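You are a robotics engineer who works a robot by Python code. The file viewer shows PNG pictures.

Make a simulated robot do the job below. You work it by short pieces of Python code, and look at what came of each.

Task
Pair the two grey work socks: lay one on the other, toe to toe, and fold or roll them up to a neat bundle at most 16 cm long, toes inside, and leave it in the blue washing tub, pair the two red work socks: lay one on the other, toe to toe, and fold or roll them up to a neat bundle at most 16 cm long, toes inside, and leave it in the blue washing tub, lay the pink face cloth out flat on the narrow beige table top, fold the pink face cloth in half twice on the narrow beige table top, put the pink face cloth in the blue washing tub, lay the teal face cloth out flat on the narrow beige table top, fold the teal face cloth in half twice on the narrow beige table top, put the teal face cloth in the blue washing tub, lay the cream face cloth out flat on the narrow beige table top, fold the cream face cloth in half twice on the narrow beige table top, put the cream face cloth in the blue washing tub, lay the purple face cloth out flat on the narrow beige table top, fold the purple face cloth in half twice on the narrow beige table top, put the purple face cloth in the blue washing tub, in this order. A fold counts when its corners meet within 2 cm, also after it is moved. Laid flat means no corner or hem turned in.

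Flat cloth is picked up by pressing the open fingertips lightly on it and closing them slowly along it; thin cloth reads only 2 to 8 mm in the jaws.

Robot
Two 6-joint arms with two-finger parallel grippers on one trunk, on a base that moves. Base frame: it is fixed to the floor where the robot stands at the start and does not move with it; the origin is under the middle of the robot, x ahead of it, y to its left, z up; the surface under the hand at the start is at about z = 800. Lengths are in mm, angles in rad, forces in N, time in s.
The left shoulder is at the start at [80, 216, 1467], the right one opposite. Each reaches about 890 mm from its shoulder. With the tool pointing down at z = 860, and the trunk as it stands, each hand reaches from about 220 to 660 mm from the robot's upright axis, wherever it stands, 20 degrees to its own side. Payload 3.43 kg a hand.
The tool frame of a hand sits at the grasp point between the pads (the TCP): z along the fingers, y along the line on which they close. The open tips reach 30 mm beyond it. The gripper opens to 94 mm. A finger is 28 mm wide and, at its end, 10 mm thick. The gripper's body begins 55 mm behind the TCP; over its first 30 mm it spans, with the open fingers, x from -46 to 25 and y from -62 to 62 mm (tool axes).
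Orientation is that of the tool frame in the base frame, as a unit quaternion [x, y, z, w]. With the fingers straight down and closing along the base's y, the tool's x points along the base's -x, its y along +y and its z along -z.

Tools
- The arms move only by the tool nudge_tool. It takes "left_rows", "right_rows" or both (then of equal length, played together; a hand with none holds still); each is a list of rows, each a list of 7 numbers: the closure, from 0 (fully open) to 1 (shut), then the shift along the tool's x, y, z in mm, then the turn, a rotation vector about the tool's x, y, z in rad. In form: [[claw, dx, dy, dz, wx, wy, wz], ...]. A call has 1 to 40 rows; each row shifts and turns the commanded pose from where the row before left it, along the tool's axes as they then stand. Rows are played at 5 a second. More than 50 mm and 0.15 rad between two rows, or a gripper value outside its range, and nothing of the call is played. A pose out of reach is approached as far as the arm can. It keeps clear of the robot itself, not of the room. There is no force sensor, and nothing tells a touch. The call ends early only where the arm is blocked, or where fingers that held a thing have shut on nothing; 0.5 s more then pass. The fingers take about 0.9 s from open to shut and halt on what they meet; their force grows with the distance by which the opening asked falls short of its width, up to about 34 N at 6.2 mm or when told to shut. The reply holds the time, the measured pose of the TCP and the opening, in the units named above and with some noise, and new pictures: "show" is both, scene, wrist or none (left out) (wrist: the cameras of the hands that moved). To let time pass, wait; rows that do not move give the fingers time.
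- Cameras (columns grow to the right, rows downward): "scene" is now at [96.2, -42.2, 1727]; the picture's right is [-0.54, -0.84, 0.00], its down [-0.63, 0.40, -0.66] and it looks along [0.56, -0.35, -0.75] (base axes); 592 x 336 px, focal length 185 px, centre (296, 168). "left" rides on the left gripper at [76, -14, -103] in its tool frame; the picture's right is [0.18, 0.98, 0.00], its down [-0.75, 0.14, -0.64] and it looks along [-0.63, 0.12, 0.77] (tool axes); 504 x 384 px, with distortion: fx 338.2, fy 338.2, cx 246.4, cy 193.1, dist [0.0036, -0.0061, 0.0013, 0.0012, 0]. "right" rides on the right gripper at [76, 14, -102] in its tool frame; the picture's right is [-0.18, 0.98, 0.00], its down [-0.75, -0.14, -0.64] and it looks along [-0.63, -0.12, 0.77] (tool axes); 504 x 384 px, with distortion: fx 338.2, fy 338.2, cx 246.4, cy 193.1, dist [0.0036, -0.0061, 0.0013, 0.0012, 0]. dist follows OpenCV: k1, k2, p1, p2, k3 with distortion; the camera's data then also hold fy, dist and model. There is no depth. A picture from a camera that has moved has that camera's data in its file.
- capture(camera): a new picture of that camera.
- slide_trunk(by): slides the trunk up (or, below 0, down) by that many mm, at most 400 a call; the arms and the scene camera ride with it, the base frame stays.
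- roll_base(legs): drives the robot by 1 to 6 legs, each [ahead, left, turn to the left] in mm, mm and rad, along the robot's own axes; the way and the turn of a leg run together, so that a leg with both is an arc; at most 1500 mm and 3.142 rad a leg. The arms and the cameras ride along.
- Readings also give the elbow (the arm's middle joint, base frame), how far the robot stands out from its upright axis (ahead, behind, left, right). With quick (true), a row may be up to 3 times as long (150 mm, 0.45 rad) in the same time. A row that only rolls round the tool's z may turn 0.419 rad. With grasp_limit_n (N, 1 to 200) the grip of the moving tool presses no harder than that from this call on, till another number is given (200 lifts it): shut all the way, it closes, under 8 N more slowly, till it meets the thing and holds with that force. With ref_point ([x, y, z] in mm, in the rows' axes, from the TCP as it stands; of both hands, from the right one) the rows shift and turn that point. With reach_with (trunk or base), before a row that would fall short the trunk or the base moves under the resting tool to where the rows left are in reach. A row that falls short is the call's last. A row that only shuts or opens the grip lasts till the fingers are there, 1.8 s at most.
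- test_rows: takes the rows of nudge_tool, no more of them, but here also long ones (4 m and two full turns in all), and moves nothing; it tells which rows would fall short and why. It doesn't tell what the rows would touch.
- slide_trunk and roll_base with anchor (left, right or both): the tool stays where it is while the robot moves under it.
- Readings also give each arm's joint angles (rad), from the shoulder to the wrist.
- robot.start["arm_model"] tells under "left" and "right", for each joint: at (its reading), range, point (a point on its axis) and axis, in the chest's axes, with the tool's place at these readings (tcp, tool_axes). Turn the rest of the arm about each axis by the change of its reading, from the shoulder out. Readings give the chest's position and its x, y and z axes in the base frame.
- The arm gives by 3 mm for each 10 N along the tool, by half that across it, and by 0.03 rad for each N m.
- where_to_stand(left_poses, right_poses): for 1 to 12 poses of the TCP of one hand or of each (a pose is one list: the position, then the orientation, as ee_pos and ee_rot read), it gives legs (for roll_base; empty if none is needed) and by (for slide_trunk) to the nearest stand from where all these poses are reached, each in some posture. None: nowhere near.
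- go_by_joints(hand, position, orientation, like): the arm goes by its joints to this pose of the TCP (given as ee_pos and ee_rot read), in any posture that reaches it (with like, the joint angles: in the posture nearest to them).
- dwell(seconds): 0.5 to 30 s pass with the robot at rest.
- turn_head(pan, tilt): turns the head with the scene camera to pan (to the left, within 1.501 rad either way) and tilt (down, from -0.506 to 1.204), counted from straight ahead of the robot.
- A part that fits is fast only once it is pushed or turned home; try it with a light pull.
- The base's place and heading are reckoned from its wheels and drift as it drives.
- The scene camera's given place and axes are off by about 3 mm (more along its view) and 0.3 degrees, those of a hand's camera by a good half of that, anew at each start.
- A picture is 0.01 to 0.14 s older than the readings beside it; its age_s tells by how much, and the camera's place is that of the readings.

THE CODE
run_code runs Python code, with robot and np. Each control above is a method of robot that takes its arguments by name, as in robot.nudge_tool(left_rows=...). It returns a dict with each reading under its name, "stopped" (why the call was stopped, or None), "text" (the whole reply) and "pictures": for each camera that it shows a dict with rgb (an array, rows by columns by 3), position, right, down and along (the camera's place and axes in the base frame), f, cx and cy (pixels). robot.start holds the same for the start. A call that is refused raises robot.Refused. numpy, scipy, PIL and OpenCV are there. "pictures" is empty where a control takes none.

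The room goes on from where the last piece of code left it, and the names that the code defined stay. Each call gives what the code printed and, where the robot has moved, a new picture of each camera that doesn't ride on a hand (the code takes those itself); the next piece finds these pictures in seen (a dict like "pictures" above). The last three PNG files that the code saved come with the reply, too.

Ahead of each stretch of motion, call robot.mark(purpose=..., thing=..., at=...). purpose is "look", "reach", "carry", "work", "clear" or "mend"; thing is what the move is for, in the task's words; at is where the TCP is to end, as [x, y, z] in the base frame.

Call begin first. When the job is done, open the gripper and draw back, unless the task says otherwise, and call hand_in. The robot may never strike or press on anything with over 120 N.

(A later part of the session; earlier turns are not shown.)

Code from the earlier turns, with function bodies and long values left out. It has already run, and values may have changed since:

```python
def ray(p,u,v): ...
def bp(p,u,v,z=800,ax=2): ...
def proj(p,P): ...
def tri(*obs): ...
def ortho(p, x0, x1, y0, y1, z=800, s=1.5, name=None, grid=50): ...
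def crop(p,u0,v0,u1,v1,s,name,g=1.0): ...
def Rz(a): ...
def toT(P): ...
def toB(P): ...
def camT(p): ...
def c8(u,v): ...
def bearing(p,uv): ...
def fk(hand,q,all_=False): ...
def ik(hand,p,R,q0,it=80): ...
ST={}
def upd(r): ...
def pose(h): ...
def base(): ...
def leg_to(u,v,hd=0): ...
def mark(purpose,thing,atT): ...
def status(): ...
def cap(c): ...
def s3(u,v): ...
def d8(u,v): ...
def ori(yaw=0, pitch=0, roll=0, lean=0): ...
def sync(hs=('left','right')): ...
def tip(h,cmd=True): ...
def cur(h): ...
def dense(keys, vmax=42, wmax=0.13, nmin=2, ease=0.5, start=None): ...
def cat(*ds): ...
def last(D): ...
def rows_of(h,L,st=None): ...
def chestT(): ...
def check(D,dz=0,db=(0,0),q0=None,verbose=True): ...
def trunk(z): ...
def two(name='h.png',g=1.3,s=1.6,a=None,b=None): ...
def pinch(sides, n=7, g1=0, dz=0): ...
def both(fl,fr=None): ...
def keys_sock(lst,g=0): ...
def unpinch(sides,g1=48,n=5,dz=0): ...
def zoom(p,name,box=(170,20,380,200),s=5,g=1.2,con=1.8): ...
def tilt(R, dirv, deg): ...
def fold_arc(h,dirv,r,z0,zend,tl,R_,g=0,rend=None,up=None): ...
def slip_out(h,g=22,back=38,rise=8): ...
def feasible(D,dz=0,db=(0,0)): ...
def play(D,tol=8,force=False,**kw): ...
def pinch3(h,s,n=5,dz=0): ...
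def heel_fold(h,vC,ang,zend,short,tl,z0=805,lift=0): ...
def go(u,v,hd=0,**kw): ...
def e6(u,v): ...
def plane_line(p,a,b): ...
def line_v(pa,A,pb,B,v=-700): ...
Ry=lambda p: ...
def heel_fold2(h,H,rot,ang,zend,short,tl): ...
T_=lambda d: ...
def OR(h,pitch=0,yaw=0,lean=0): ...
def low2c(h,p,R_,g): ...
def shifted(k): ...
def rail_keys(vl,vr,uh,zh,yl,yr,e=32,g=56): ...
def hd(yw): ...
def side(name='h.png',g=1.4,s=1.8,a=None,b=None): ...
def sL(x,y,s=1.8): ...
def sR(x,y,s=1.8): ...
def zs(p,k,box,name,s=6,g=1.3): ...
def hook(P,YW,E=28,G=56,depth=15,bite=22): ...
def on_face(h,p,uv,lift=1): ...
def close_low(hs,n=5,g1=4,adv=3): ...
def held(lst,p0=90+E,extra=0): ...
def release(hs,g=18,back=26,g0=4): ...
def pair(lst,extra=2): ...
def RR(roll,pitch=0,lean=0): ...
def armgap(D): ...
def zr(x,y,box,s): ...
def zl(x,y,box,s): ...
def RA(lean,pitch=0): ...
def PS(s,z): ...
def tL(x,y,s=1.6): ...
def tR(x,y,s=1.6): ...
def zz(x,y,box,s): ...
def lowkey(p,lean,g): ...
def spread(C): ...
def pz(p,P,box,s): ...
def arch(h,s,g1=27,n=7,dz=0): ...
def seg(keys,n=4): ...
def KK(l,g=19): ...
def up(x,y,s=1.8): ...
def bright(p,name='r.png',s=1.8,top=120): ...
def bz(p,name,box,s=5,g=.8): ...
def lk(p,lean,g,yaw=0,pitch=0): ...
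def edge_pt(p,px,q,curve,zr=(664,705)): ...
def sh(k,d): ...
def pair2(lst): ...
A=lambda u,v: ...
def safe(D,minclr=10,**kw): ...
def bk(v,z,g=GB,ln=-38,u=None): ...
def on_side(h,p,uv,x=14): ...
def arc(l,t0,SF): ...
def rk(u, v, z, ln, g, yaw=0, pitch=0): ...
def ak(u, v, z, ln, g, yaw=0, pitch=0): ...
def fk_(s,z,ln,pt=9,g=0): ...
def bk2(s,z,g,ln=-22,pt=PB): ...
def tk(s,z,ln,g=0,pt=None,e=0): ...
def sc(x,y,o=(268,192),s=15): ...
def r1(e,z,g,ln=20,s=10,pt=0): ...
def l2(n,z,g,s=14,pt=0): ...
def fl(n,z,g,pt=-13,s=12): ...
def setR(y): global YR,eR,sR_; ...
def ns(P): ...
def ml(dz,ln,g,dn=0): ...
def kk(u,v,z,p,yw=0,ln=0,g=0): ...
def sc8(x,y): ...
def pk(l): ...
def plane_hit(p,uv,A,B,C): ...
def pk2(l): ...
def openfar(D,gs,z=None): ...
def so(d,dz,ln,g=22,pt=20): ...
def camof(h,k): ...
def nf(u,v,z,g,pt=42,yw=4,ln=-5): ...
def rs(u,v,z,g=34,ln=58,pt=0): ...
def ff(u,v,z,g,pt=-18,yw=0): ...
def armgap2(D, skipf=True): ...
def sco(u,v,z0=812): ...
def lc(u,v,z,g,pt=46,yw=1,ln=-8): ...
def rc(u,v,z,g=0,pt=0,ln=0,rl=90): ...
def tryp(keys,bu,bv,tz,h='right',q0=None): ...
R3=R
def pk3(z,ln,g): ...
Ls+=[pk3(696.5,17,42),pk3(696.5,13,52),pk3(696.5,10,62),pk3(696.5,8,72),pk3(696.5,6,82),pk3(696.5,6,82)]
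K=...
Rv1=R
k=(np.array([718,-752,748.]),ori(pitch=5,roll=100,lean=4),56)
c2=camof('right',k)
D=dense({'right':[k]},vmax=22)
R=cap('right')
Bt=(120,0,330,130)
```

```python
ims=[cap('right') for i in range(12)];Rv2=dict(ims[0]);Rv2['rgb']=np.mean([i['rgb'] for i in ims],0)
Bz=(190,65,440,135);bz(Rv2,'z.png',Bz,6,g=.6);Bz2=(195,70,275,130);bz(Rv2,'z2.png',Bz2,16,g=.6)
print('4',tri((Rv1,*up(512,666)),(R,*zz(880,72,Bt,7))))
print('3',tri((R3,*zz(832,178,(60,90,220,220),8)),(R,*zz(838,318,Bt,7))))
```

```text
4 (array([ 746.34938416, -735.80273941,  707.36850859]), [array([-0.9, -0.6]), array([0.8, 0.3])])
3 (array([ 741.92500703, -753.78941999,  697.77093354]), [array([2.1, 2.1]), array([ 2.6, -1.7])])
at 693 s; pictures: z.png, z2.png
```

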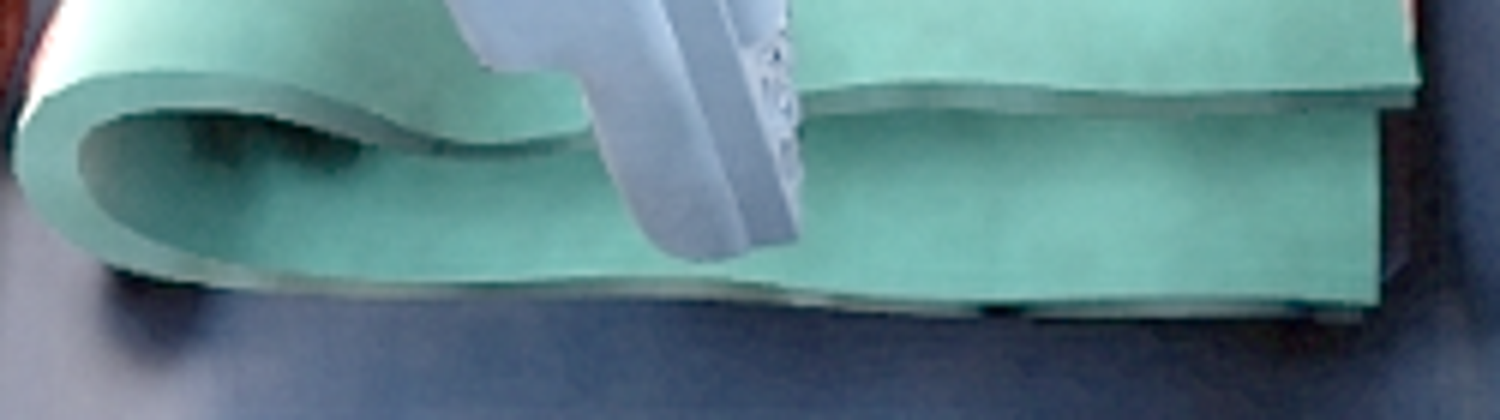

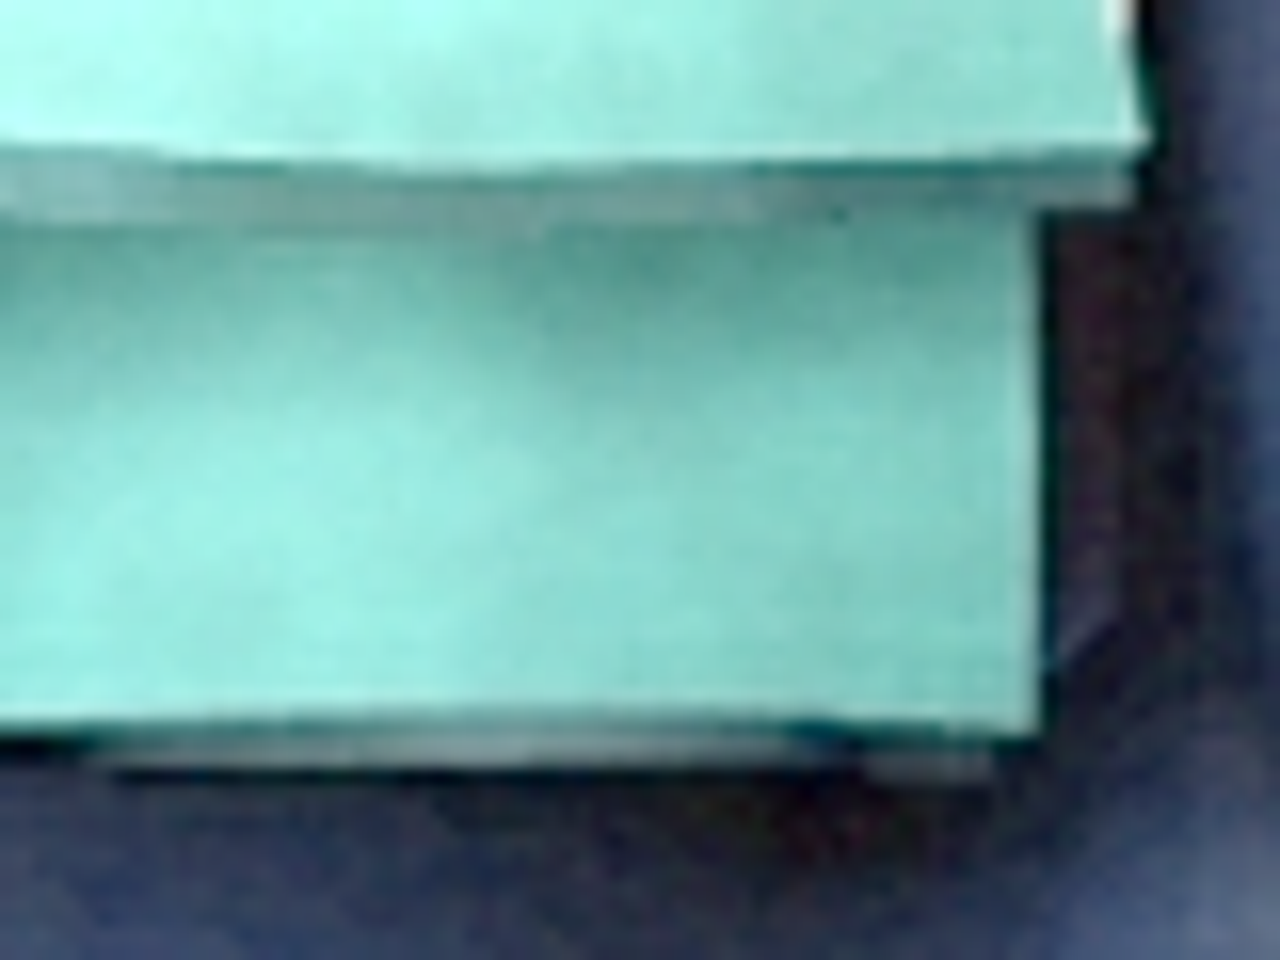

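```python
import linecache, inspect
status()
```

```text
t 692.4 base [  -2. -469.] 0.004 chest z 1212.3
left [ 434.3 -234.5  870.6] z [ 0.62  0.   -0.78] y [-0.  1.  0.] gap 58.0 q [0.072, -0.201, 0.0, 2.492, 0.044, -1.625, -0.052] elb [  45. -253.  850.]
right [ 715.4 -754.3  776.9] z [ 0.09  0.07 -0.99] y [-0.98 -0.17 -0.1 ] gap 55.4 q [0.14, 0.883, 0.0, 0.709, 0.08, -1.511, -1.887] elb [ 381. -724. 1011.]
at 693 s; pictures: none, as the robot has not moved
```

```python
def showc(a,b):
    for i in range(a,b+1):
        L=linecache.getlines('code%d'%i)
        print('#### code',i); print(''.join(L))
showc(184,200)
```

```text
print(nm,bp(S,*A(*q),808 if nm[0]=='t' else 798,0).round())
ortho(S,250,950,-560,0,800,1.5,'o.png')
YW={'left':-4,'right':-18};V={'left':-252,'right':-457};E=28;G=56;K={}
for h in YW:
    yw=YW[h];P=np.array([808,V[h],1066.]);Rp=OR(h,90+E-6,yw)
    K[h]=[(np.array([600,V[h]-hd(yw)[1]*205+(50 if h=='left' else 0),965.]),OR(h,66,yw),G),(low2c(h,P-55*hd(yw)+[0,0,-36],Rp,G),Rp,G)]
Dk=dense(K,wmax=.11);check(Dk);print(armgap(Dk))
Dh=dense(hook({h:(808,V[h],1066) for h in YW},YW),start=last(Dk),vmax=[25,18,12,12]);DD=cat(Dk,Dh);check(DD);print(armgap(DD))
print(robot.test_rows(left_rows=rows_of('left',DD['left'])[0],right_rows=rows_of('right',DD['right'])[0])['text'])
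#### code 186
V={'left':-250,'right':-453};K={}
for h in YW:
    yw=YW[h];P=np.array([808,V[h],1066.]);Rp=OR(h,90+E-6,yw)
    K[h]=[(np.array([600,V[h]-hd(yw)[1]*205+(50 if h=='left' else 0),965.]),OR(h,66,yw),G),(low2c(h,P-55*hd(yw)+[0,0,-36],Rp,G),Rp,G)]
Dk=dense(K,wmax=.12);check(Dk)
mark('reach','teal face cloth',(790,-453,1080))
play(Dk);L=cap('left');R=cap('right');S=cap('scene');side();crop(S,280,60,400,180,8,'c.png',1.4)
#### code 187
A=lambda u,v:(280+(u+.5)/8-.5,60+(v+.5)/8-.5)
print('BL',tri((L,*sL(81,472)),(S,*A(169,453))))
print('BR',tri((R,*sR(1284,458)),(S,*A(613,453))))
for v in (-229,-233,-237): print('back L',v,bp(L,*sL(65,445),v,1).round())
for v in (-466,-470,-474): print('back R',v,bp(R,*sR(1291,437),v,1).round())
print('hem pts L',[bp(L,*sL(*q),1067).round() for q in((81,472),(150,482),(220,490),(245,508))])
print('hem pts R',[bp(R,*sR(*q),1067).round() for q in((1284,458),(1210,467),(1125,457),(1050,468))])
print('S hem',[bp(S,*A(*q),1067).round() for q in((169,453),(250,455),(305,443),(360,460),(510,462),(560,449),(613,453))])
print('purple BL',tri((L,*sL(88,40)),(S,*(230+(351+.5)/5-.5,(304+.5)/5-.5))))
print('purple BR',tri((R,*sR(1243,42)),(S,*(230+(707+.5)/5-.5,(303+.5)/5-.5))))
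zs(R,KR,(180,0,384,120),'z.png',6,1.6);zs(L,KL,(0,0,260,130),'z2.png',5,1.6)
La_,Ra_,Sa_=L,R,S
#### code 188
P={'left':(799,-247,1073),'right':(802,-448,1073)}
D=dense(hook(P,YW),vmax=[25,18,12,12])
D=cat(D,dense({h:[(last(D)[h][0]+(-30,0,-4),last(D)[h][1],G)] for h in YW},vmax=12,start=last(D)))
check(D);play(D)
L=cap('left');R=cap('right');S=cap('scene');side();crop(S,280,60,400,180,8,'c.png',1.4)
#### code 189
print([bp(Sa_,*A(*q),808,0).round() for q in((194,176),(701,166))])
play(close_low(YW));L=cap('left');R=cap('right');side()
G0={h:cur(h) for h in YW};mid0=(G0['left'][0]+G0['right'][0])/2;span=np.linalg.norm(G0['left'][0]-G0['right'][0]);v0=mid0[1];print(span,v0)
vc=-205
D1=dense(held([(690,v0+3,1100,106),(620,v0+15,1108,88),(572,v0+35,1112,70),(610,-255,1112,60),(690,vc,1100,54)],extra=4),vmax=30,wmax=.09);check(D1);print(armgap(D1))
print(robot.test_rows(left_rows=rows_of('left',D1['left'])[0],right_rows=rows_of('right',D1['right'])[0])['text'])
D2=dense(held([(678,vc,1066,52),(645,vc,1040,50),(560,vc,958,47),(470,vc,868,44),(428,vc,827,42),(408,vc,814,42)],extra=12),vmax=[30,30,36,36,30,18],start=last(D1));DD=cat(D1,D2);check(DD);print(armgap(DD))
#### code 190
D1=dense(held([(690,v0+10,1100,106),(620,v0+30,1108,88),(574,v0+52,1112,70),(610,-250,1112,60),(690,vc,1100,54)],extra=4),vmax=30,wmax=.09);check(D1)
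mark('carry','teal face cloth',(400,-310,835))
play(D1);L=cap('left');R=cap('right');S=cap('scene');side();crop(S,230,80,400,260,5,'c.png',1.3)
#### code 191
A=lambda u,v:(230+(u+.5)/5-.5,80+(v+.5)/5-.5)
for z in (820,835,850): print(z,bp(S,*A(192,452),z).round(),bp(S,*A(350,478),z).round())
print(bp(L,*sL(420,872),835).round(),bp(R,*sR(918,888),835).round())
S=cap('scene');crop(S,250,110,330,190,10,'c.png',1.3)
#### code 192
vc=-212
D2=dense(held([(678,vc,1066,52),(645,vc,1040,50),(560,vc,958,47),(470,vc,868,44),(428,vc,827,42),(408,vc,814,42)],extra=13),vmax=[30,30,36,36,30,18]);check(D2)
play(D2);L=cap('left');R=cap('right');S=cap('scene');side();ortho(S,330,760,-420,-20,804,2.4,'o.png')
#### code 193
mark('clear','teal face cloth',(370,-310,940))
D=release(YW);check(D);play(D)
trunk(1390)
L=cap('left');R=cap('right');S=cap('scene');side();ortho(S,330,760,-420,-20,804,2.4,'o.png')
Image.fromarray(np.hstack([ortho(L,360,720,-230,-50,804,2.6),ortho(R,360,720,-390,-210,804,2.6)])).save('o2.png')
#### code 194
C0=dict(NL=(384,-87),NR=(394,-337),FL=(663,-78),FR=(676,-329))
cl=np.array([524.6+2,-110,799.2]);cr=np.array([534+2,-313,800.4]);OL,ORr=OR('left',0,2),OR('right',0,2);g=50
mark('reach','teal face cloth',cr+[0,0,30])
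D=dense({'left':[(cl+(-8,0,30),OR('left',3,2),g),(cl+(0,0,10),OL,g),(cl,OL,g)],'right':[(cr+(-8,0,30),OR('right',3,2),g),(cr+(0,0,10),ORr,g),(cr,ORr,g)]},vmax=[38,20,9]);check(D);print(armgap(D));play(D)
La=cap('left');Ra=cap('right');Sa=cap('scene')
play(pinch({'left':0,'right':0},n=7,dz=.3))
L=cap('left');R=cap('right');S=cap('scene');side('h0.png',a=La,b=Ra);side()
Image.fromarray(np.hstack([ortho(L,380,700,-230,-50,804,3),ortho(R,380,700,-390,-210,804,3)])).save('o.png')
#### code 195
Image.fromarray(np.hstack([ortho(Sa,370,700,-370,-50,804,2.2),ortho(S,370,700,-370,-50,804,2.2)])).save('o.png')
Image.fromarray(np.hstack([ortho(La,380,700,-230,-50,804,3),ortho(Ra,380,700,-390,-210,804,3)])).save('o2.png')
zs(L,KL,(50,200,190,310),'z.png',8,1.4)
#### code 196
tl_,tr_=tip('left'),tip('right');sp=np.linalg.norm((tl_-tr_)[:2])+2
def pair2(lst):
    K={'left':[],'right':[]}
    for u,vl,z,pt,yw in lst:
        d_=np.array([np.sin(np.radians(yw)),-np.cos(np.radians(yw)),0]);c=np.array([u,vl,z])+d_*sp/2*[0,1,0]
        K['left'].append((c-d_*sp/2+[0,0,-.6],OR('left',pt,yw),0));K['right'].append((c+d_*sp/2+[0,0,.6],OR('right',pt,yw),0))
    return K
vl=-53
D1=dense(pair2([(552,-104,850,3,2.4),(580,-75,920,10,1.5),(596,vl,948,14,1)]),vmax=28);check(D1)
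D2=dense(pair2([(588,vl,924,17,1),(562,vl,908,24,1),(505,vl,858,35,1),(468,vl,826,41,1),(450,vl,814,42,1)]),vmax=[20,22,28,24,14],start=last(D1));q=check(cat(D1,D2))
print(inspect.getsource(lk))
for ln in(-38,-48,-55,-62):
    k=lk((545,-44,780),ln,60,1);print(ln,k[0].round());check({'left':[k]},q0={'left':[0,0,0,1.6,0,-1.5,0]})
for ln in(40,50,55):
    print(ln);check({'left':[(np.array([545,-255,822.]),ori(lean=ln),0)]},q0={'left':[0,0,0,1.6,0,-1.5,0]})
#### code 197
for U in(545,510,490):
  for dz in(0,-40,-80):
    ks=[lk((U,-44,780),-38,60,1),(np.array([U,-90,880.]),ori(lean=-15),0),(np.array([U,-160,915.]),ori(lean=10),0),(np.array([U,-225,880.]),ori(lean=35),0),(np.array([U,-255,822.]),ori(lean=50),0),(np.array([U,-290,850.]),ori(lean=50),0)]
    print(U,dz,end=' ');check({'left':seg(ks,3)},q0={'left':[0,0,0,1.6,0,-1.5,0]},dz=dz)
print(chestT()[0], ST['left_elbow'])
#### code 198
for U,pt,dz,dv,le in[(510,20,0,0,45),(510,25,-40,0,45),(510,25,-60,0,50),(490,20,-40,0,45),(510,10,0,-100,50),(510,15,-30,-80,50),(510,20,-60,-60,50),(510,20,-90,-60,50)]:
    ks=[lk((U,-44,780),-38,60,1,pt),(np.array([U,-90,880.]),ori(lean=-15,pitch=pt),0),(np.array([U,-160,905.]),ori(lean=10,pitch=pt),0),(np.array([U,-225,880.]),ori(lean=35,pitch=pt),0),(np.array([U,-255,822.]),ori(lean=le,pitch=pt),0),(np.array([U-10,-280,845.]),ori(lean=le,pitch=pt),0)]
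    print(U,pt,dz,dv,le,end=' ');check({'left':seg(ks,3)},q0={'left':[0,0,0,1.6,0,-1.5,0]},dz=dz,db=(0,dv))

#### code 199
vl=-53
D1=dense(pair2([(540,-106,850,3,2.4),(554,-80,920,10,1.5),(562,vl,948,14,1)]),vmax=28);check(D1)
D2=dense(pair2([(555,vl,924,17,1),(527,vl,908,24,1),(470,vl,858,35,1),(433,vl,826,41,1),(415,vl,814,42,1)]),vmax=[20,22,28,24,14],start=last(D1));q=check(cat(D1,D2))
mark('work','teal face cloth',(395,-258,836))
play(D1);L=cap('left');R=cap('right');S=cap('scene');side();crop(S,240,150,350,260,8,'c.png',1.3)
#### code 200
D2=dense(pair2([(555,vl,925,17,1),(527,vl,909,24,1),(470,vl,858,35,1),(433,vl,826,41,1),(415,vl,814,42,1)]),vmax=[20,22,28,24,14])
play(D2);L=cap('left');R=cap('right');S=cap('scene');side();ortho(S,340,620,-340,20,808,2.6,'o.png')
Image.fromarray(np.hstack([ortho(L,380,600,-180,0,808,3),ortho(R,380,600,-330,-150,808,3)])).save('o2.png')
at 693 s; pictures: none, as the robot has not moved
```

```python
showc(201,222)
S=cap('scene');R=cap('right');L=cap('left');crop(S,100,0,500,336,3,'c.png',1.3)
```

```text
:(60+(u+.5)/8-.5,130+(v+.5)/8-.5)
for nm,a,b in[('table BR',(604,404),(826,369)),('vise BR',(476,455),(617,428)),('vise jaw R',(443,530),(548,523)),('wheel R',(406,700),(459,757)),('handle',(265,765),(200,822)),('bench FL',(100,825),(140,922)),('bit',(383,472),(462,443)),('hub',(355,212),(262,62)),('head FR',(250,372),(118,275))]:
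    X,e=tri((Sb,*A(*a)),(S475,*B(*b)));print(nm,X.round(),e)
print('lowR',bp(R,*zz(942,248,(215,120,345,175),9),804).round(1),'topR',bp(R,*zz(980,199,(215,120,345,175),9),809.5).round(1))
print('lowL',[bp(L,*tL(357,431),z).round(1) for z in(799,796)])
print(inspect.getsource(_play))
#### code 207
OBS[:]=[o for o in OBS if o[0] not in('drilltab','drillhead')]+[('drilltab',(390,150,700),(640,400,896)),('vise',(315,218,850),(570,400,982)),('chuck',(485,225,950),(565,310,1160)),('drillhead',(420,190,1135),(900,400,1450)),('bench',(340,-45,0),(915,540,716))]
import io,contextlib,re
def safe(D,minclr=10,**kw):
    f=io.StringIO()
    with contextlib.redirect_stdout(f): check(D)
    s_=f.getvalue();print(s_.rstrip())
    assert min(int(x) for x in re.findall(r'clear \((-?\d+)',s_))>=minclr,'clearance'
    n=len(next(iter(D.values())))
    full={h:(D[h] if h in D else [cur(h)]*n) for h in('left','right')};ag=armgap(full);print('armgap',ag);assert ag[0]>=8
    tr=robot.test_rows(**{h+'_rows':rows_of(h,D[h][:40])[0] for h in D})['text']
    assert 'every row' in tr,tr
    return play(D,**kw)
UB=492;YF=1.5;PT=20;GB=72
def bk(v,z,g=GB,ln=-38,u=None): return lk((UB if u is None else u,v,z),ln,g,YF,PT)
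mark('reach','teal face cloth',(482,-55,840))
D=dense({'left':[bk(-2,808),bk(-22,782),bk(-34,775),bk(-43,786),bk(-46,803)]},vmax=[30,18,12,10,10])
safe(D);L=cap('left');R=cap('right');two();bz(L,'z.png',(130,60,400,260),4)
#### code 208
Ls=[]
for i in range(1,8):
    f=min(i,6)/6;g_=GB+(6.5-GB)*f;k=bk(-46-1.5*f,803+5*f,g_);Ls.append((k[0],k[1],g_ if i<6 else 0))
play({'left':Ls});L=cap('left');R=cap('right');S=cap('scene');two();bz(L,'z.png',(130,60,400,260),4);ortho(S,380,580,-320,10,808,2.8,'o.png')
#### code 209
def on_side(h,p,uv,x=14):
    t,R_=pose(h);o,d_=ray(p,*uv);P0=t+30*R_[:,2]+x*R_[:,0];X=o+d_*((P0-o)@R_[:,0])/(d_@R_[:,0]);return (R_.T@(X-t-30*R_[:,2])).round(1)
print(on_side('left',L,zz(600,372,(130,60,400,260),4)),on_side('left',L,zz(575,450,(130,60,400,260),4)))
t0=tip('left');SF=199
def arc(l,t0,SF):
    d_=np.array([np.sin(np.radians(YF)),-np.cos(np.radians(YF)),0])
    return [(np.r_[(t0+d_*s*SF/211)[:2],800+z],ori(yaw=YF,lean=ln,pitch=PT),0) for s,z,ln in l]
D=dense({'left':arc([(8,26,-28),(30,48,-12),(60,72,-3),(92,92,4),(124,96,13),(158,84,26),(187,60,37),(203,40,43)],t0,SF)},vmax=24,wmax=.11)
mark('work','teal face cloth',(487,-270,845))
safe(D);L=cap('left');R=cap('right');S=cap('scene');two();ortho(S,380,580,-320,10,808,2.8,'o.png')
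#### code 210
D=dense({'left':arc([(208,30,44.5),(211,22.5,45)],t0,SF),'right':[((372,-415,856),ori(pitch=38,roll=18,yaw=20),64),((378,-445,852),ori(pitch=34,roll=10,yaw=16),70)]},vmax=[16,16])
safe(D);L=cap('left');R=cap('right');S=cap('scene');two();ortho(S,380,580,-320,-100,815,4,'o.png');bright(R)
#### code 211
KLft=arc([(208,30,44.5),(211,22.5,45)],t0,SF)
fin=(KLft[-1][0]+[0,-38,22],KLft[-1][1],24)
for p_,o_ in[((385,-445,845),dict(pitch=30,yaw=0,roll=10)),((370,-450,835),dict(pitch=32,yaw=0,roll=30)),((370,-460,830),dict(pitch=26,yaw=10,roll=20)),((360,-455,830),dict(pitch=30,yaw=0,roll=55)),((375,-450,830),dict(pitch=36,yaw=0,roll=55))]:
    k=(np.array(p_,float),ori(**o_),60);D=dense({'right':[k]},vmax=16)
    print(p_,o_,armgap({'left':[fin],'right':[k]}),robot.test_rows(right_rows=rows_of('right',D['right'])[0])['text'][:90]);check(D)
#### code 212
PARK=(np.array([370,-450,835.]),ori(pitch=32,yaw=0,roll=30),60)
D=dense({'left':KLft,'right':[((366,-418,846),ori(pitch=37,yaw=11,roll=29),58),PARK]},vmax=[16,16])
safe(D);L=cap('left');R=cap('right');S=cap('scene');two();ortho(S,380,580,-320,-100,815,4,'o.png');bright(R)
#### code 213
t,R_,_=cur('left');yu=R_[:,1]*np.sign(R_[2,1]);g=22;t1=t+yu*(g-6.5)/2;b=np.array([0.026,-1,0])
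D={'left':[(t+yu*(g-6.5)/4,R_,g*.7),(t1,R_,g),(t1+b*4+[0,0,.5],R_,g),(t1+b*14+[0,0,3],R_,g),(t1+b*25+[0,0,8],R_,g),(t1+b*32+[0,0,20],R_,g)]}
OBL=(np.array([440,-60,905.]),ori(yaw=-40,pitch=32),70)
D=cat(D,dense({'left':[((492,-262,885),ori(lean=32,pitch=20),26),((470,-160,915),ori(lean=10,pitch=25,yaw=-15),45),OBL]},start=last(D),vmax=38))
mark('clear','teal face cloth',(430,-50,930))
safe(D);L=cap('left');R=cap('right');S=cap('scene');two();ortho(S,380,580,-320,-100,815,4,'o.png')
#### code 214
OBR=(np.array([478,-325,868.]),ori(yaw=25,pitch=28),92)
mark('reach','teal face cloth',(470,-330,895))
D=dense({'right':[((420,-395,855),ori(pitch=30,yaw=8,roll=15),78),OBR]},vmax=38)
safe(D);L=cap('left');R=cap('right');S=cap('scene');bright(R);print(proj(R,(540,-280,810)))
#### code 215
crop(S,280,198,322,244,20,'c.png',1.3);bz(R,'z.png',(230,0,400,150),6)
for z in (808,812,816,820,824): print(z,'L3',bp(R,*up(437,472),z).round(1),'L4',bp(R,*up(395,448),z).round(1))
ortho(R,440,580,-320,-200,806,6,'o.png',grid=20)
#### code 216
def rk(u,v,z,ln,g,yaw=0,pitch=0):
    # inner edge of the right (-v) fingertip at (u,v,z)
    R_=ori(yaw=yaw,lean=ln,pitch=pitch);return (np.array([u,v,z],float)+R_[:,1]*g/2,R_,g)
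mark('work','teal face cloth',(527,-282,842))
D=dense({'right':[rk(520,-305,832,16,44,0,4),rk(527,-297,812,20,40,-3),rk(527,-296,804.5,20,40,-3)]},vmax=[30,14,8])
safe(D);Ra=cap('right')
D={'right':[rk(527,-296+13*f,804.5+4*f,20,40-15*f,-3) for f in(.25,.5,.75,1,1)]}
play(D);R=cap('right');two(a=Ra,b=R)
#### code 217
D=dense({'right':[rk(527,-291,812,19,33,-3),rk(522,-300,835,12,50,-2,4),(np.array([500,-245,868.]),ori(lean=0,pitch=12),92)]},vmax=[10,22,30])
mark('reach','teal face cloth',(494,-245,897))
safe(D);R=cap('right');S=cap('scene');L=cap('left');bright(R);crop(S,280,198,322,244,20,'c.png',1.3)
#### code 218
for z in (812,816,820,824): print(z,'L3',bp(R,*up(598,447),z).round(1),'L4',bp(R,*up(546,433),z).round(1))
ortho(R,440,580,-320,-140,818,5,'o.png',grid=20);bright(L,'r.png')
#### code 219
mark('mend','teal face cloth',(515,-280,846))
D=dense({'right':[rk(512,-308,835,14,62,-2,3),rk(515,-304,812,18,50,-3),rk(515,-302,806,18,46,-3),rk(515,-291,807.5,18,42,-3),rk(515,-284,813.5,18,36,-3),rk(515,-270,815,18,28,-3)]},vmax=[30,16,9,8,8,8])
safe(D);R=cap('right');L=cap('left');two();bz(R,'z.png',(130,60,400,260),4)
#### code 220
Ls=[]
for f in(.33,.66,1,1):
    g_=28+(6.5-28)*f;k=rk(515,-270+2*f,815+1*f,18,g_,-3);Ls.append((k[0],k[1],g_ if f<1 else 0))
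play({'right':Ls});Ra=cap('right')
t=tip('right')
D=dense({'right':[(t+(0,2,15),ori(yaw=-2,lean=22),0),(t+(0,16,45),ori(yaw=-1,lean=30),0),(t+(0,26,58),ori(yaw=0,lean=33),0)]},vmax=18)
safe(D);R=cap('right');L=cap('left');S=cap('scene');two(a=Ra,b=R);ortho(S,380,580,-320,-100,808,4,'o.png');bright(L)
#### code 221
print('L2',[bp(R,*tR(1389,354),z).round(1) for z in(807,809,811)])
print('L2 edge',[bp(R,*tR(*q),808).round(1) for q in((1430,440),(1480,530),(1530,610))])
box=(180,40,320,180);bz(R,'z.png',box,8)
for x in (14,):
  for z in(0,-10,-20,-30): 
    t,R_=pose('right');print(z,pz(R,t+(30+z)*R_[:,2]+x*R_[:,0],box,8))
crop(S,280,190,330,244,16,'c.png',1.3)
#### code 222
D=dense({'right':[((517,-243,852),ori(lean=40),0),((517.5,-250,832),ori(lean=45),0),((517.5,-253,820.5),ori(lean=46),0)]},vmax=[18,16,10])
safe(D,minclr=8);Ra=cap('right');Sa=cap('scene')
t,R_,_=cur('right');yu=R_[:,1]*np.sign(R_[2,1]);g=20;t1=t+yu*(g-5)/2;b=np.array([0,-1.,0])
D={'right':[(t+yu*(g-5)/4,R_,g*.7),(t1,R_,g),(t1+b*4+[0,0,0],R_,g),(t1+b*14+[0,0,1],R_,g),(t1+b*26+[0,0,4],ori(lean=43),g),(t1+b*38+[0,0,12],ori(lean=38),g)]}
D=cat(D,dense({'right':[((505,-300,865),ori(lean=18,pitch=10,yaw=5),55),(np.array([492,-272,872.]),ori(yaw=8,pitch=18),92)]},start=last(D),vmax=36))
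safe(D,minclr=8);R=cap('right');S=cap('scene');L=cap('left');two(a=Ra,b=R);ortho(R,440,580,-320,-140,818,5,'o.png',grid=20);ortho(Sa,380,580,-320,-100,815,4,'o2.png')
at 693 s; pictures: c.png
```

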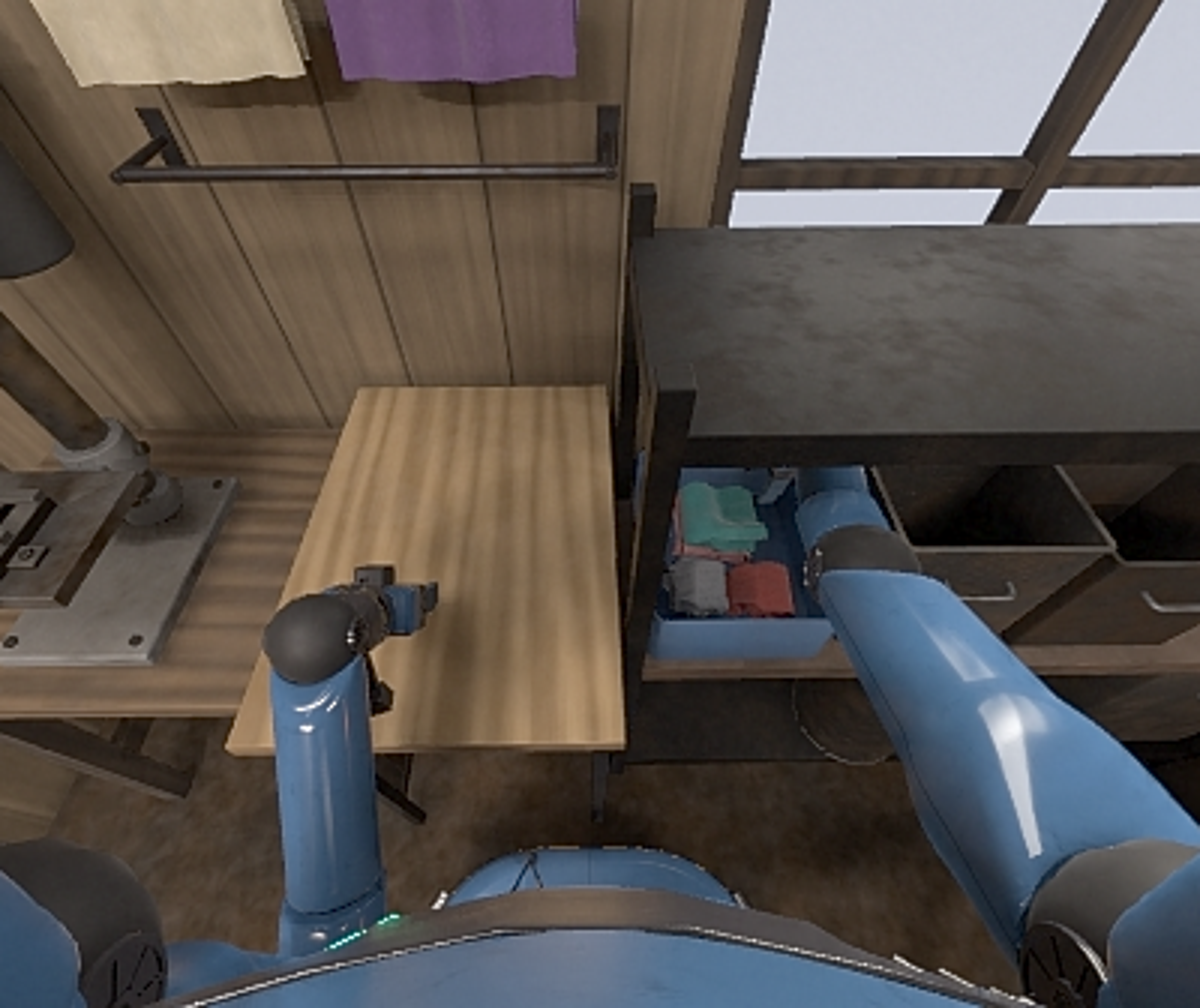

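```python
b0=base()[0];print(b0)
EX={'right':[((690,-735,800),ori(pitch=10,roll=95,lean=2),56),((575,-700,828),ori(pitch=24,roll=90),56),((480,-680,838),ori(pitch=32,roll=90),56),((395,-650,835),ori(pitch=34,roll=90),56),((372,-610,850),ori(pitch=40,roll=90),56)],
    'left':[((455,-238,852),ori(pitch=39,roll=-15),57),((458,-248,860),ori(pitch=42,roll=-35),56),((460,-260,868),ori(pitch=45,roll=-55),56),((462,-272,874),ori(pitch=48,roll=-75,yaw=3),56),((463,-280,878),ori(pitch=50,roll=-90,yaw=5),56)]}
D=dense(EX,vmax=[30,42,42,42,42]);q=check(D);print(armgap(D))
print(robot.test_rows(left_rows=rows_of('left',D['left'])[0],right_rows=rows_of('right',D['right'])[0])['text'])
def sh(k,d): return (np.array(k[0],float)+d,k[1],k[2])
TZ=1505;dz=TZ-ST['chest position'][2];db=np.array([31,-200])-b0
st={h:sh(D[h][-1],(*db,dz)) for h in D}
YW={'left':14,'right':0};V={'left':27,'right':-168};E=28;G=56;K={}
ZH=1290
for h in YW:
    yw=YW[h];P=np.array([803,V[h],ZH+.0]);Rp=OR(h,90+E-6,yw)
    K[h]=[(np.array([600,V[h]-hd(yw)[1]*205,ZH-100]),OR(h,66,yw),G),(low2c(h,P-55*hd(yw)+[0,0,-36],Rp,G),Rp,G)]
    K[h]+=hook({h:P+[0,0,6]},YW)[h]
Dk=dense(K,wmax=.11,start=st);q2=check(Dk,dz=dz,db=db,q0=q)
```

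```text
[  -1.83528132 -469.00920219]
right 14 rows; ik err max 38.7 @ 13 clear (16, 'tubB', 37) @ 0 dq 0.25 
  qmin [-0.47 -0.44  0.    0.83 -0.3  -1.83 -1.85] qmax [ 0.13  0.85  0.    2.57  0.07 -1.58 -1.2 ]
left 14 rows; ik err max 0.0 @ 13 clear (79, 'table', 26) @ 9 dq 0.11 
  qmin [-0.22 -0.26  0.    2.49 -0.24 -1.63 -1.34] qmax [ 0.07 -0.2   0.    2.54  0.04 -1.43 -0.11]
(220, 13)
right hand would fall short: row 12, 13, 14 (row 12: joint 3 at its end (1 is at the shoulder); short by 26.0 mm and 0.017 rad; the last pose is in reach with the trunk moved by 50.0 mm; with reach_with the robot looks for a place from which the rows are in reach)
left 19 rows; ik err max 0.0 @ 16 clear (37, 'rail lo', 20) @ 17 dq 0.37 
  qmin [-0.32 -0.25  0.    1.39 -2.41 -1.41 -1.32] qmax [-0.09  0.39  0.    2.51 -0.26 -0.37  0.72]
right 19 rows; ik err max 17.7 @ 0 clear (43, 'rail lo', 35) @ 16 dq 0.28 
  qmin [-0.75 -0.37  0.    1.13 -2.36 -1.59 -1.16] qmax [-0.47  0.55  0.    2.57 -0.35 -0.54  0.65]
at 693 s; pictures: scene
```

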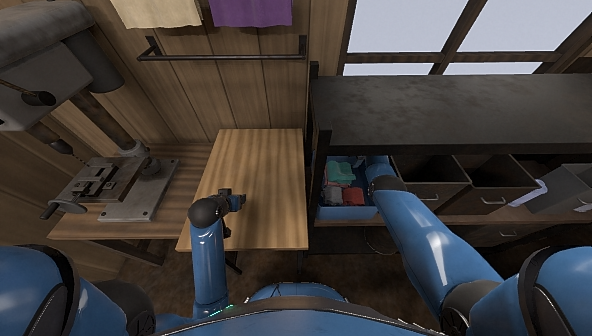

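```python
for end in [((372,-620,805),22),((365,-620,800),20),((360,-620,800),15),((370,-620,812),18),((355,-620,805),12)]:
    EX['right']=[((690,-735,800),ori(pitch=10,roll=95,lean=2),56),((575,-700,828),ori(pitch=24,roll=90),56),((480,-680,838),ori(pitch=30,roll=90),56),((410,-655,826),ori(pitch=26,roll=90),56),(end[0],ori(pitch=end[1],roll=90),56)]
    D=dense(EX,vmax=[30,42,42,42,42]);print(end);q=check({'right':D['right']})
    print(robot.test_rows(left_rows=rows_of('left',D['left'])[0],right_rows=rows_of('right',D['right'])[0])['text'][:200])
    for dz_ in (100,200,290):
        for dv_ in (0,100): check({'right':[D['right'][-1].__class__((np.array(end[0])+[0,dv_,dz_],D['right'][-1][1],56))]},dz=dz_,db=(0,dv_),q0=q) if dz_==290 else None
```

```text
((372, -620, 805), 22)
right 14 rows; ik err max 0.0 @ 4 clear (16, 'tubB', 37) @ 0 dq 0.26 
  qmin [-0.3  -0.26  0.    0.83 -0.11 -1.88 -1.85] qmax [ 0.13  0.85  0.    2.52  0.07 -1.58 -1.33]
every row is in reach
right 1 rows; ik err max 0.0 @ 0 clear (31, 'topshelf', 33) @ 0 dq 0 
  qmin [-0.3  -0.26  0.    2.51 -0.11 -1.88 -1.33] qmax [-0.3  -0.26  0.    2.51 -0.11 -1.88 -1.33]
right 1 rows; ik err max 0.0 @ 0 clear (26, 'post', 26) @ 0 dq 0 
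  qmin [-0.3  -0.26  0.    2.51 -0.11 -1.88 -1.33] qmax [-0.3  -0.26  0.    2.51 -0.11 -1.88 -1.33]
((365, -620, 800), 20)
right 14 rows; ik err max 0.0 @ 4 clear (16, 'tubB', 37) @ 0 dq 0.26 
  qmin [-0.3  -0.26  0.    0.83 -0.11 -1.9  -1.85] qmax [ 0.13  0.85  0.    2.51  0.07 -1.58 -1.33]
every row is in reach
right 1 rows; ik err max 0.0 @ 0 clear (37, 'topshelf', 37) @ 0 dq 0 
  qmin [-0.3  -0.26  0.    2.5  -0.11 -1.9  -1.33] qmax [-0.3  -0.26  0.    2.5  -0.11 -1.9  -1.33]
right 1 rows; ik err max 0.0 @ 0 clear (30, 'post', 26) @ 0 dq 0 
  qmin [-0.3  -0.26  0.    2.5  -0.11 -1.9  -1.33] qmax [-0.3  -0.26  0.    2.5  -0.11 -1.9  -1.33]
((360, -620, 800), 15)
right 14 rows; ik err max 3.3 @ 13 clear (16, 'tubB', 37) @ 0 dq 0.26 
  qmin [-0.28 -0.21  0.    0.83 -0.08 -2.01 -1.85] qmax [ 0.13  0.85  0.    2.51  0.07 -1.58 -1.34]
every row is in reach
right 1 rows; ik err max 3.3 @ 0 clear (34, 'post', 20) @ 0 dq 0 
  qmin [-0.28 -0.21  0.    2.48 -0.08 -2.01 -1.34] qmax [-0.28 -0.21  0.    2.48 -0.08 -2.01 -1.34]
right 1 rows; ik err max 3.3 @ 0 clear (26, 'post', 26) @ 0 dq 0 
  qmin [-0.28 -0.21  0.    2.48 -0.08 -2.01 -1.34] qmax [-0.28 -0.21  0.    2.48 -0.08 -2.01 -1.34]
((370, -620, 812), 18)
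right 14 rows; ik err max 0.0 @ 4 clear (16, 'tubB', 37) @ 0 dq 0.26 
  qmin [-0.28 -0.21  0.    0.83 -0.09 -2.   -1.85] qmax [ 0.13  0.85  0.    2.51  0.07 -1.58 -1.34]
every row is in reach
right 1 rows; ik err max 0.0 @ 0 clear (30, 'post', 20) @ 0 dq 0 
  qmin [-0.28 -0.2   0.    2.5  -0.09 -2.   -1.34] qmax [-0.28 -0.2   0.    2.5  -0.09 -2.   -1.34]
right 1 rows; ik err max 0.0 @ 0 clear (22, 'post', 26) @ 0 dq 0 
  qmin [-0.28 -0.2   0.    2.5  -0.09 -2.   -1.34] qmax [-0.28 -0.2   0.    2.5  -0.09 -2.   -1.34]
((355, -620, 805), 12)
right 14 rows; ik err max 28.7 @ 13 clear (16, 'tubB', 37) @ 0 dq 0.26 
  qmin [-0.27 -0.2   0.    0.83 -0.07 -2.01 -1.85] qmax [ 0.13  0.85  0.    2.51  0.07 -1.58 -1.34]
right hand would fall short: row 14 (row 14: joint 5 at its end (1 is at the shoulder); short by 16.0 mm and 0.087 rad; the last pose is in reach with the trunk moved by 50.0 mm; with reach_with the r
right 1 rows; ik err max 28.7 @ 0 clear (34, 'post', 20) @ 0 dq 0 
  qmin [-0.27 -0.17  0.    2.48 -0.06 -2.01 -1.34] qmax [-0.27 -0.17  0.    2.48 -0.06 -2.01 -1.34]
right 1 rows; ik err max 28.7 @ 0 clear (26, 'post', 26) @ 0 dq 0 
  qmin [-0.27 -0.17  0.    2.48 -0.06 -2.01 -1.34] qmax [-0.27 -0.17  0.    2.48 -0.06 -2.01 -1.34]
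at 693 s; pictures: scene
```

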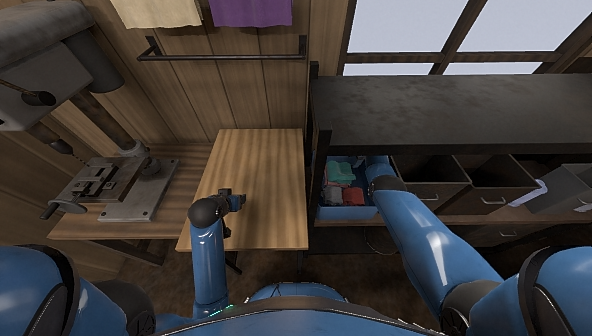

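```python
EX['right']=[((690,-735,800),ori(pitch=10,roll=95,lean=2),56),((575,-700,830),ori(pitch=24,roll=90),56),((480,-680,838),ori(pitch=30,roll=90),56),((410,-655,826),ori(pitch=26,roll=90),56),((365,-620,800),ori(pitch=20,roll=90),56)]
D=dense(EX,vmax=[30,42,42,42,42])
mark('clear','teal face cloth',(355,-620,828))
safe(D)
mark('reach','cream face cloth',(775,-168,1290))
trunk(1505);status()
S=cap('scene');crop(S,100,0,500,336,3,'c.png',1.3)
```

```text
right 14 rows; ik err max 0.0 @ 4 clear (16, 'tubB', 37) @ 0 dq 0.26 
  qmin [-0.3  -0.26  0.    0.83 -0.11 -1.9  -1.85] qmax [ 0.13  0.85  0.    2.51  0.07 -1.58 -1.33]
left 14 rows; ik err max 0.0 @ 13 clear (79, 'table', 26) @ 9 dq 0.11 
  qmin [-0.22 -0.26  0.    2.49 -0.24 -1.63 -1.34] qmax [ 0.07 -0.2   0.    2.54  0.04 -1.43 -0.11]
armgap (230, 13)
right tip [ 365.  -621.   798.2] err [-0.1 -0.9 -1.8] 0.005 gap 55.4 t 696.0
left tip [ 462.8 -280.1  877.3] err [-0.1 -0.2 -0.7] 0.005 gap 58.0 t 696.0
t 700.1 base [  -2. -469.] 0.004 chest z 1504.3
left [ 439.9 -281.8 1188.6] z [ 0.76  0.07 -0.64] y [0.64 0.06 0.77] gap 58.0 q [-0.222, -0.265, 0.0, 2.534, -0.243, -1.426, -1.332] elb [  23. -238. 1145.]
right [ 355.3 -620.5 1118.6] z [ 0.34 -0.   -0.94] y [-0.94 -0.   -0.34] gap 55.4 q [-0.298, -0.269, 0.0, 2.501, -0.112, -1.895, -1.326] elb [  23. -700. 1145.]
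at 700 s; pictures: scene, c.png
```

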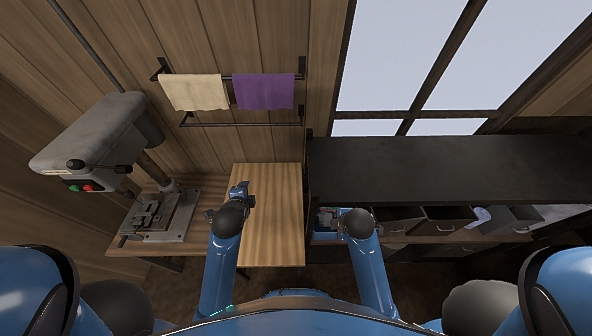

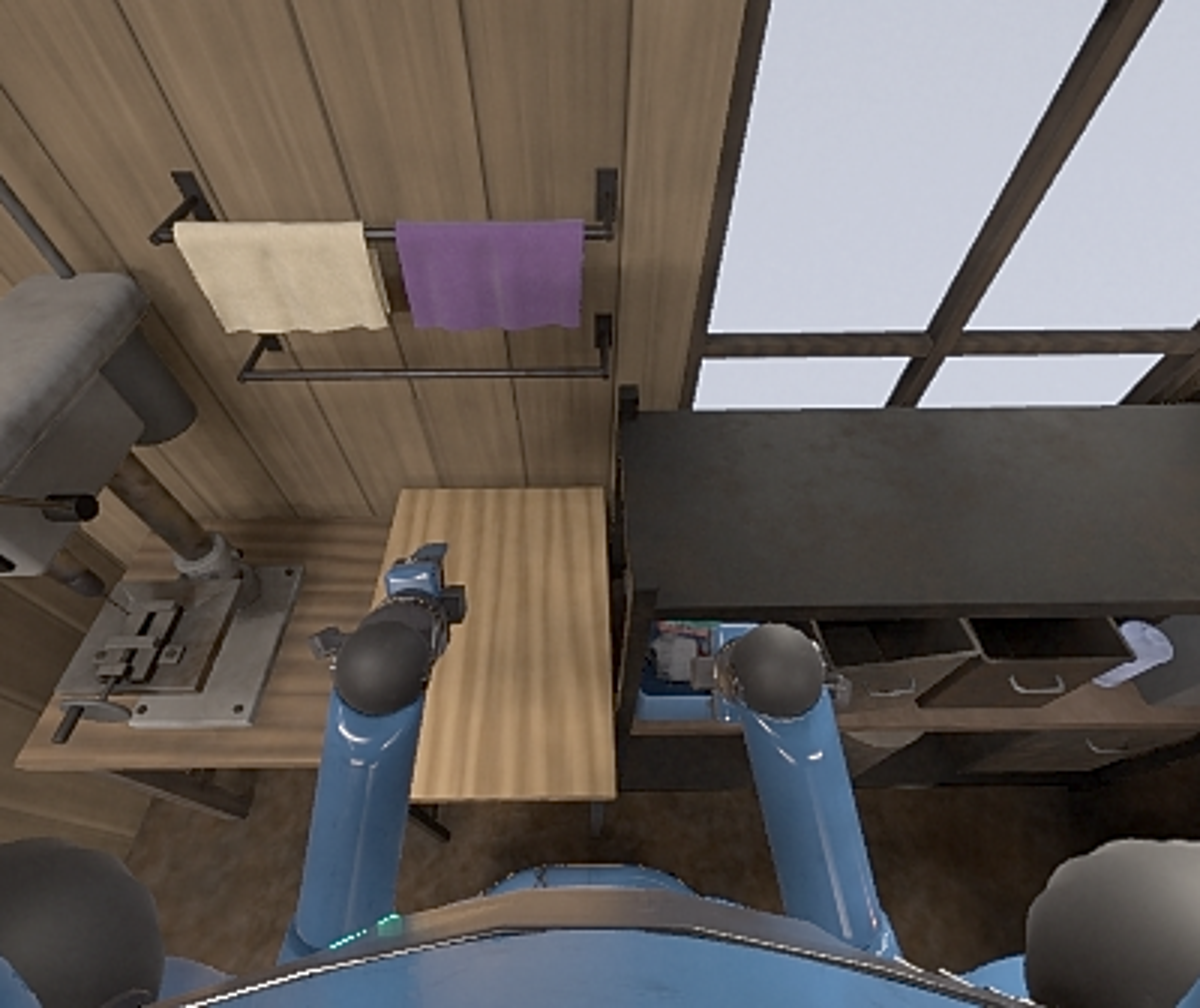

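```python
S469=S
l=leg_to(31,-200,0)
r=upd(robot.roll_base(legs=[[-2,175,0],[l[0]+2,l[1]-175,l[2]]]));sync();print(r['stopped']);status()
S=cap('scene');crop(S,190,40,420,300,5,'c.png',1.4)
```

```text
STOPPED: stopped in leg 2: the robot was blocked; the commanded pose is now the measured one
stopped in leg 2: the robot was blocked; the commanded pose is now the measured one
t 704.6 base [  29. -214.] 0.0 chest z 1504.3
left [ 468.8  -29.1 1188.9] z [ 0.76  0.07 -0.64] y [0.64 0.05 0.76] gap 58.0 q [-0.222, -0.264, 0.0, 2.536, -0.243, -1.429, -1.332] elb [  52.   15. 1145.]
right [ 382.8 -367.3 1119.5] z [ 0.35 -0.01 -0.94] y [-0.94  0.   -0.35] gap 55.4 q [-0.298, -0.267, 0.0, 2.503, -0.112, -1.897, -1.325] elb [  51. -447. 1145.]
at 705 s; pictures: scene, c.png
```

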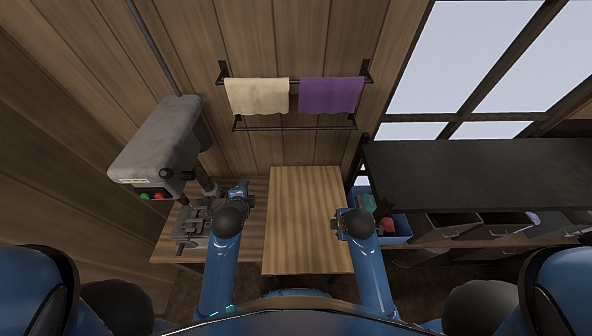

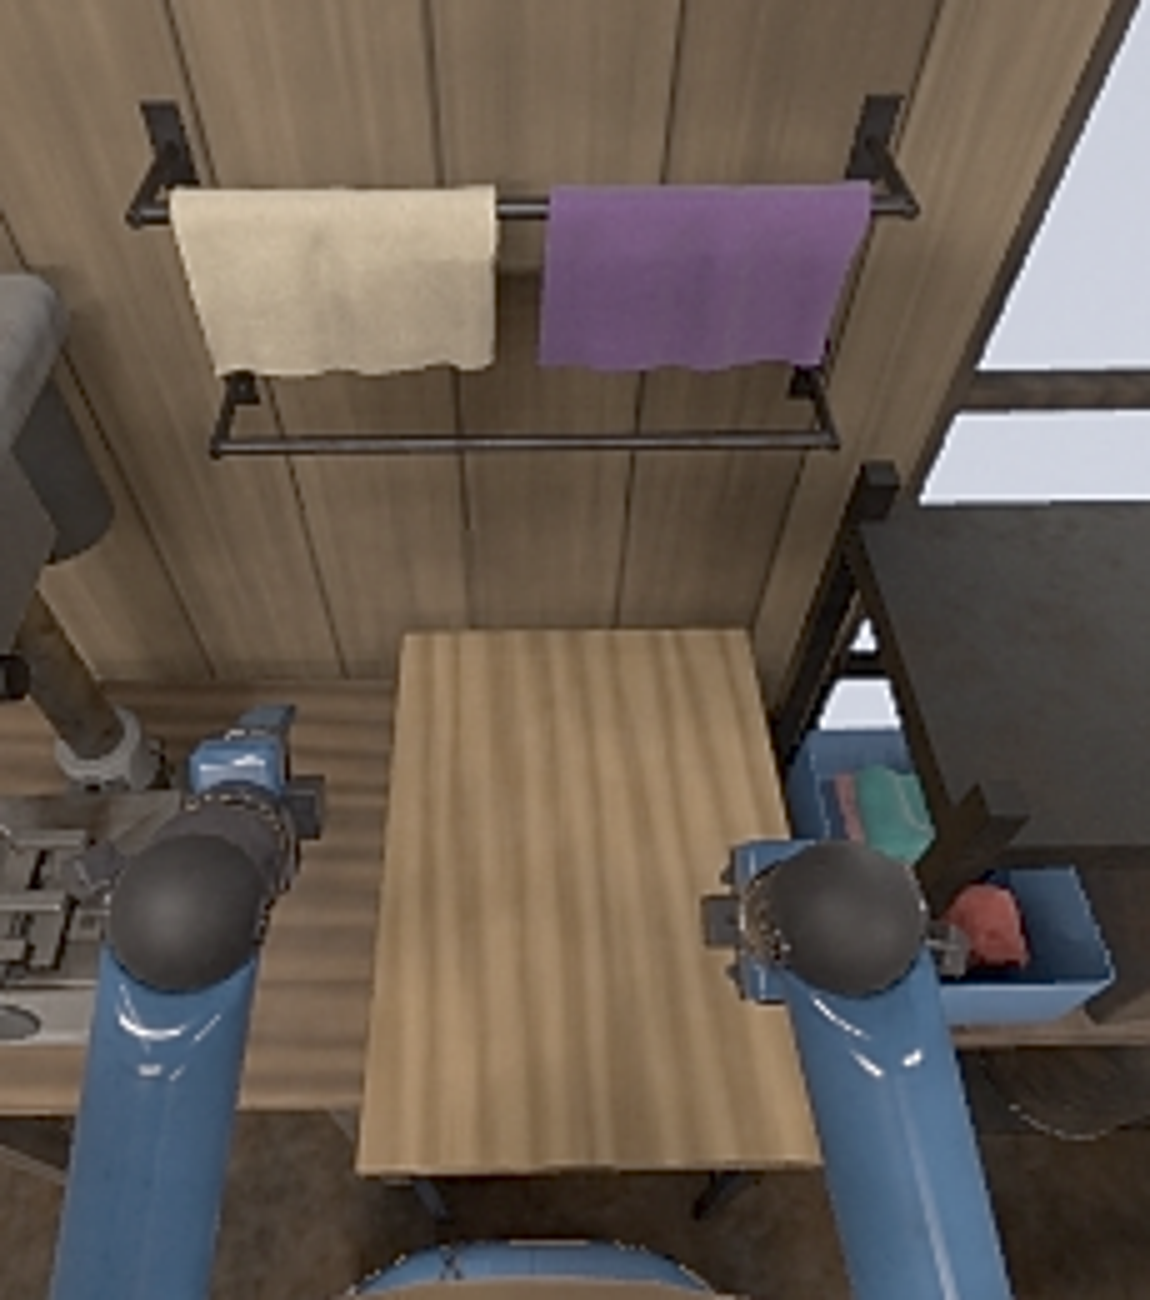

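```python
print(r['text'][:1500])
A=lambda u,v:(190+(u+.5)/5-.5,40+(v+.5)/5-.5)
for nm,q in(('FL',(359,1167)),('FR',(822,1164)),('BL',(404,633)),('BR',(748,630))): print(nm,bp(S,*A(*q),800).round())
B=lambda u,v:(100+(u+.5)/3-.5,(v+.5)/3-.5)
for nm,q in(('FR',(615,798)),('BL',(401,490)),('BR',(603,488))): print('before',nm,bp(S469,*B(*q),800).round())
for nm,a,b in(('cream BL',(217,373),(227,331)),('cream BR',(494,366),(388,326)),('cream TL',(171,190),(175,225)),('cream TR',(495,187),(363,223)),('purple BL',(540,365),(415,326)),('purple BR',(822,363),(580,325)),('rail lo L',(217,452),(244,378)),('rail lo R',(835,442),(607,375)),('rail up L',(133,218),(155,239))):
    X,e=tri((S,*A(*a)),(S469,*B(*b)));print(nm,X.round(),e)
ortho(S,250,950,-560,0,800,1.5,'o.png')
```

```text
time_s: 704.6
left_ee_pos: [451.0, -131.2, 1188.9]
left_ee_rot: [0.683, 0.596, 0.278, 0.317]
left_finger_gap: 58.0
left_joint angles: [-0.222, -0.264, 0.0, 2.536, -0.243, -1.429, -1.332]
left_elbow: [54.0, 3.0, 1145.0]
right_ee_pos: [293.0, -442.3, 1119.5]
right_ee_rot: [-0.613, 0.77, -0.139, 0.107]
right_finger_gap: 55.4
right_joint angles: [-0.298, -0.267, 0.0, 2.503, -0.112, -1.897, -1.325]
right_elbow: [-48.0, -447.0, 1145.0]
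trunk travel left (down, up): [-836.0, 4.0]
robot x, y, heading: [-18.2, -215.3, -0.221]
stands out: [490.0, 360.0, 360.0, 370.0]
chest position: [-17.9, -212.7, 1504.3]
chest axes: [[0.9747, -0.2234, -0.0003], [0.2234, 0.9747, -0.0014], [0.0006, 0.0013, 1.0]]
head pan, tilt: [-0.002, 0.902]
stopped in leg 2: the robot was blocked; the commanded pose is now the measured one
FL [283. -56. 800.]
FR [ 283. -479.  800.]
BL [909. -47. 800.]
BR [ 912. -506.  800.]
before FR [ 284. -507.  800.]
before BL [908. -44. 800.]
before BR [ 914. -499.  800.]
cream BL [ 788.   46. 1295.] [array([-0. , -0.1]), array([0. , 0.1])]
cream BR [ 788. -184. 1303.] [array([ 0. , -0.3]), array([0. , 0.2])]
cream TL [ 805.   45. 1437.] [array([0. , 0.4]), array([-0.1, -0.4])]
cream TR [ 803. -189. 1440.] [array([-0. ,  0.3]), array([-0. , -0.3])]
purple BL [ 788. -222. 1303.] [array([ 0. , -0.2]), array([0. , 0.1])]
purple BR [ 786. -455. 1306.] [array([ 0. , -0.2]), array([-0. ,  0.1])]
rail lo L [ 803.   75. 1199.] [array([ 0. , -0.2]), array([0. , 0.2])]
rail lo R [ 806. -496. 1205.] [array([-0. ,  0.2]), array([ 0. , -0.2])]
rail up L [ 799.   76. 1421.] [array([-0., -0.]), array([0., 0.])]
at 705 s; pictures: o.png
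```

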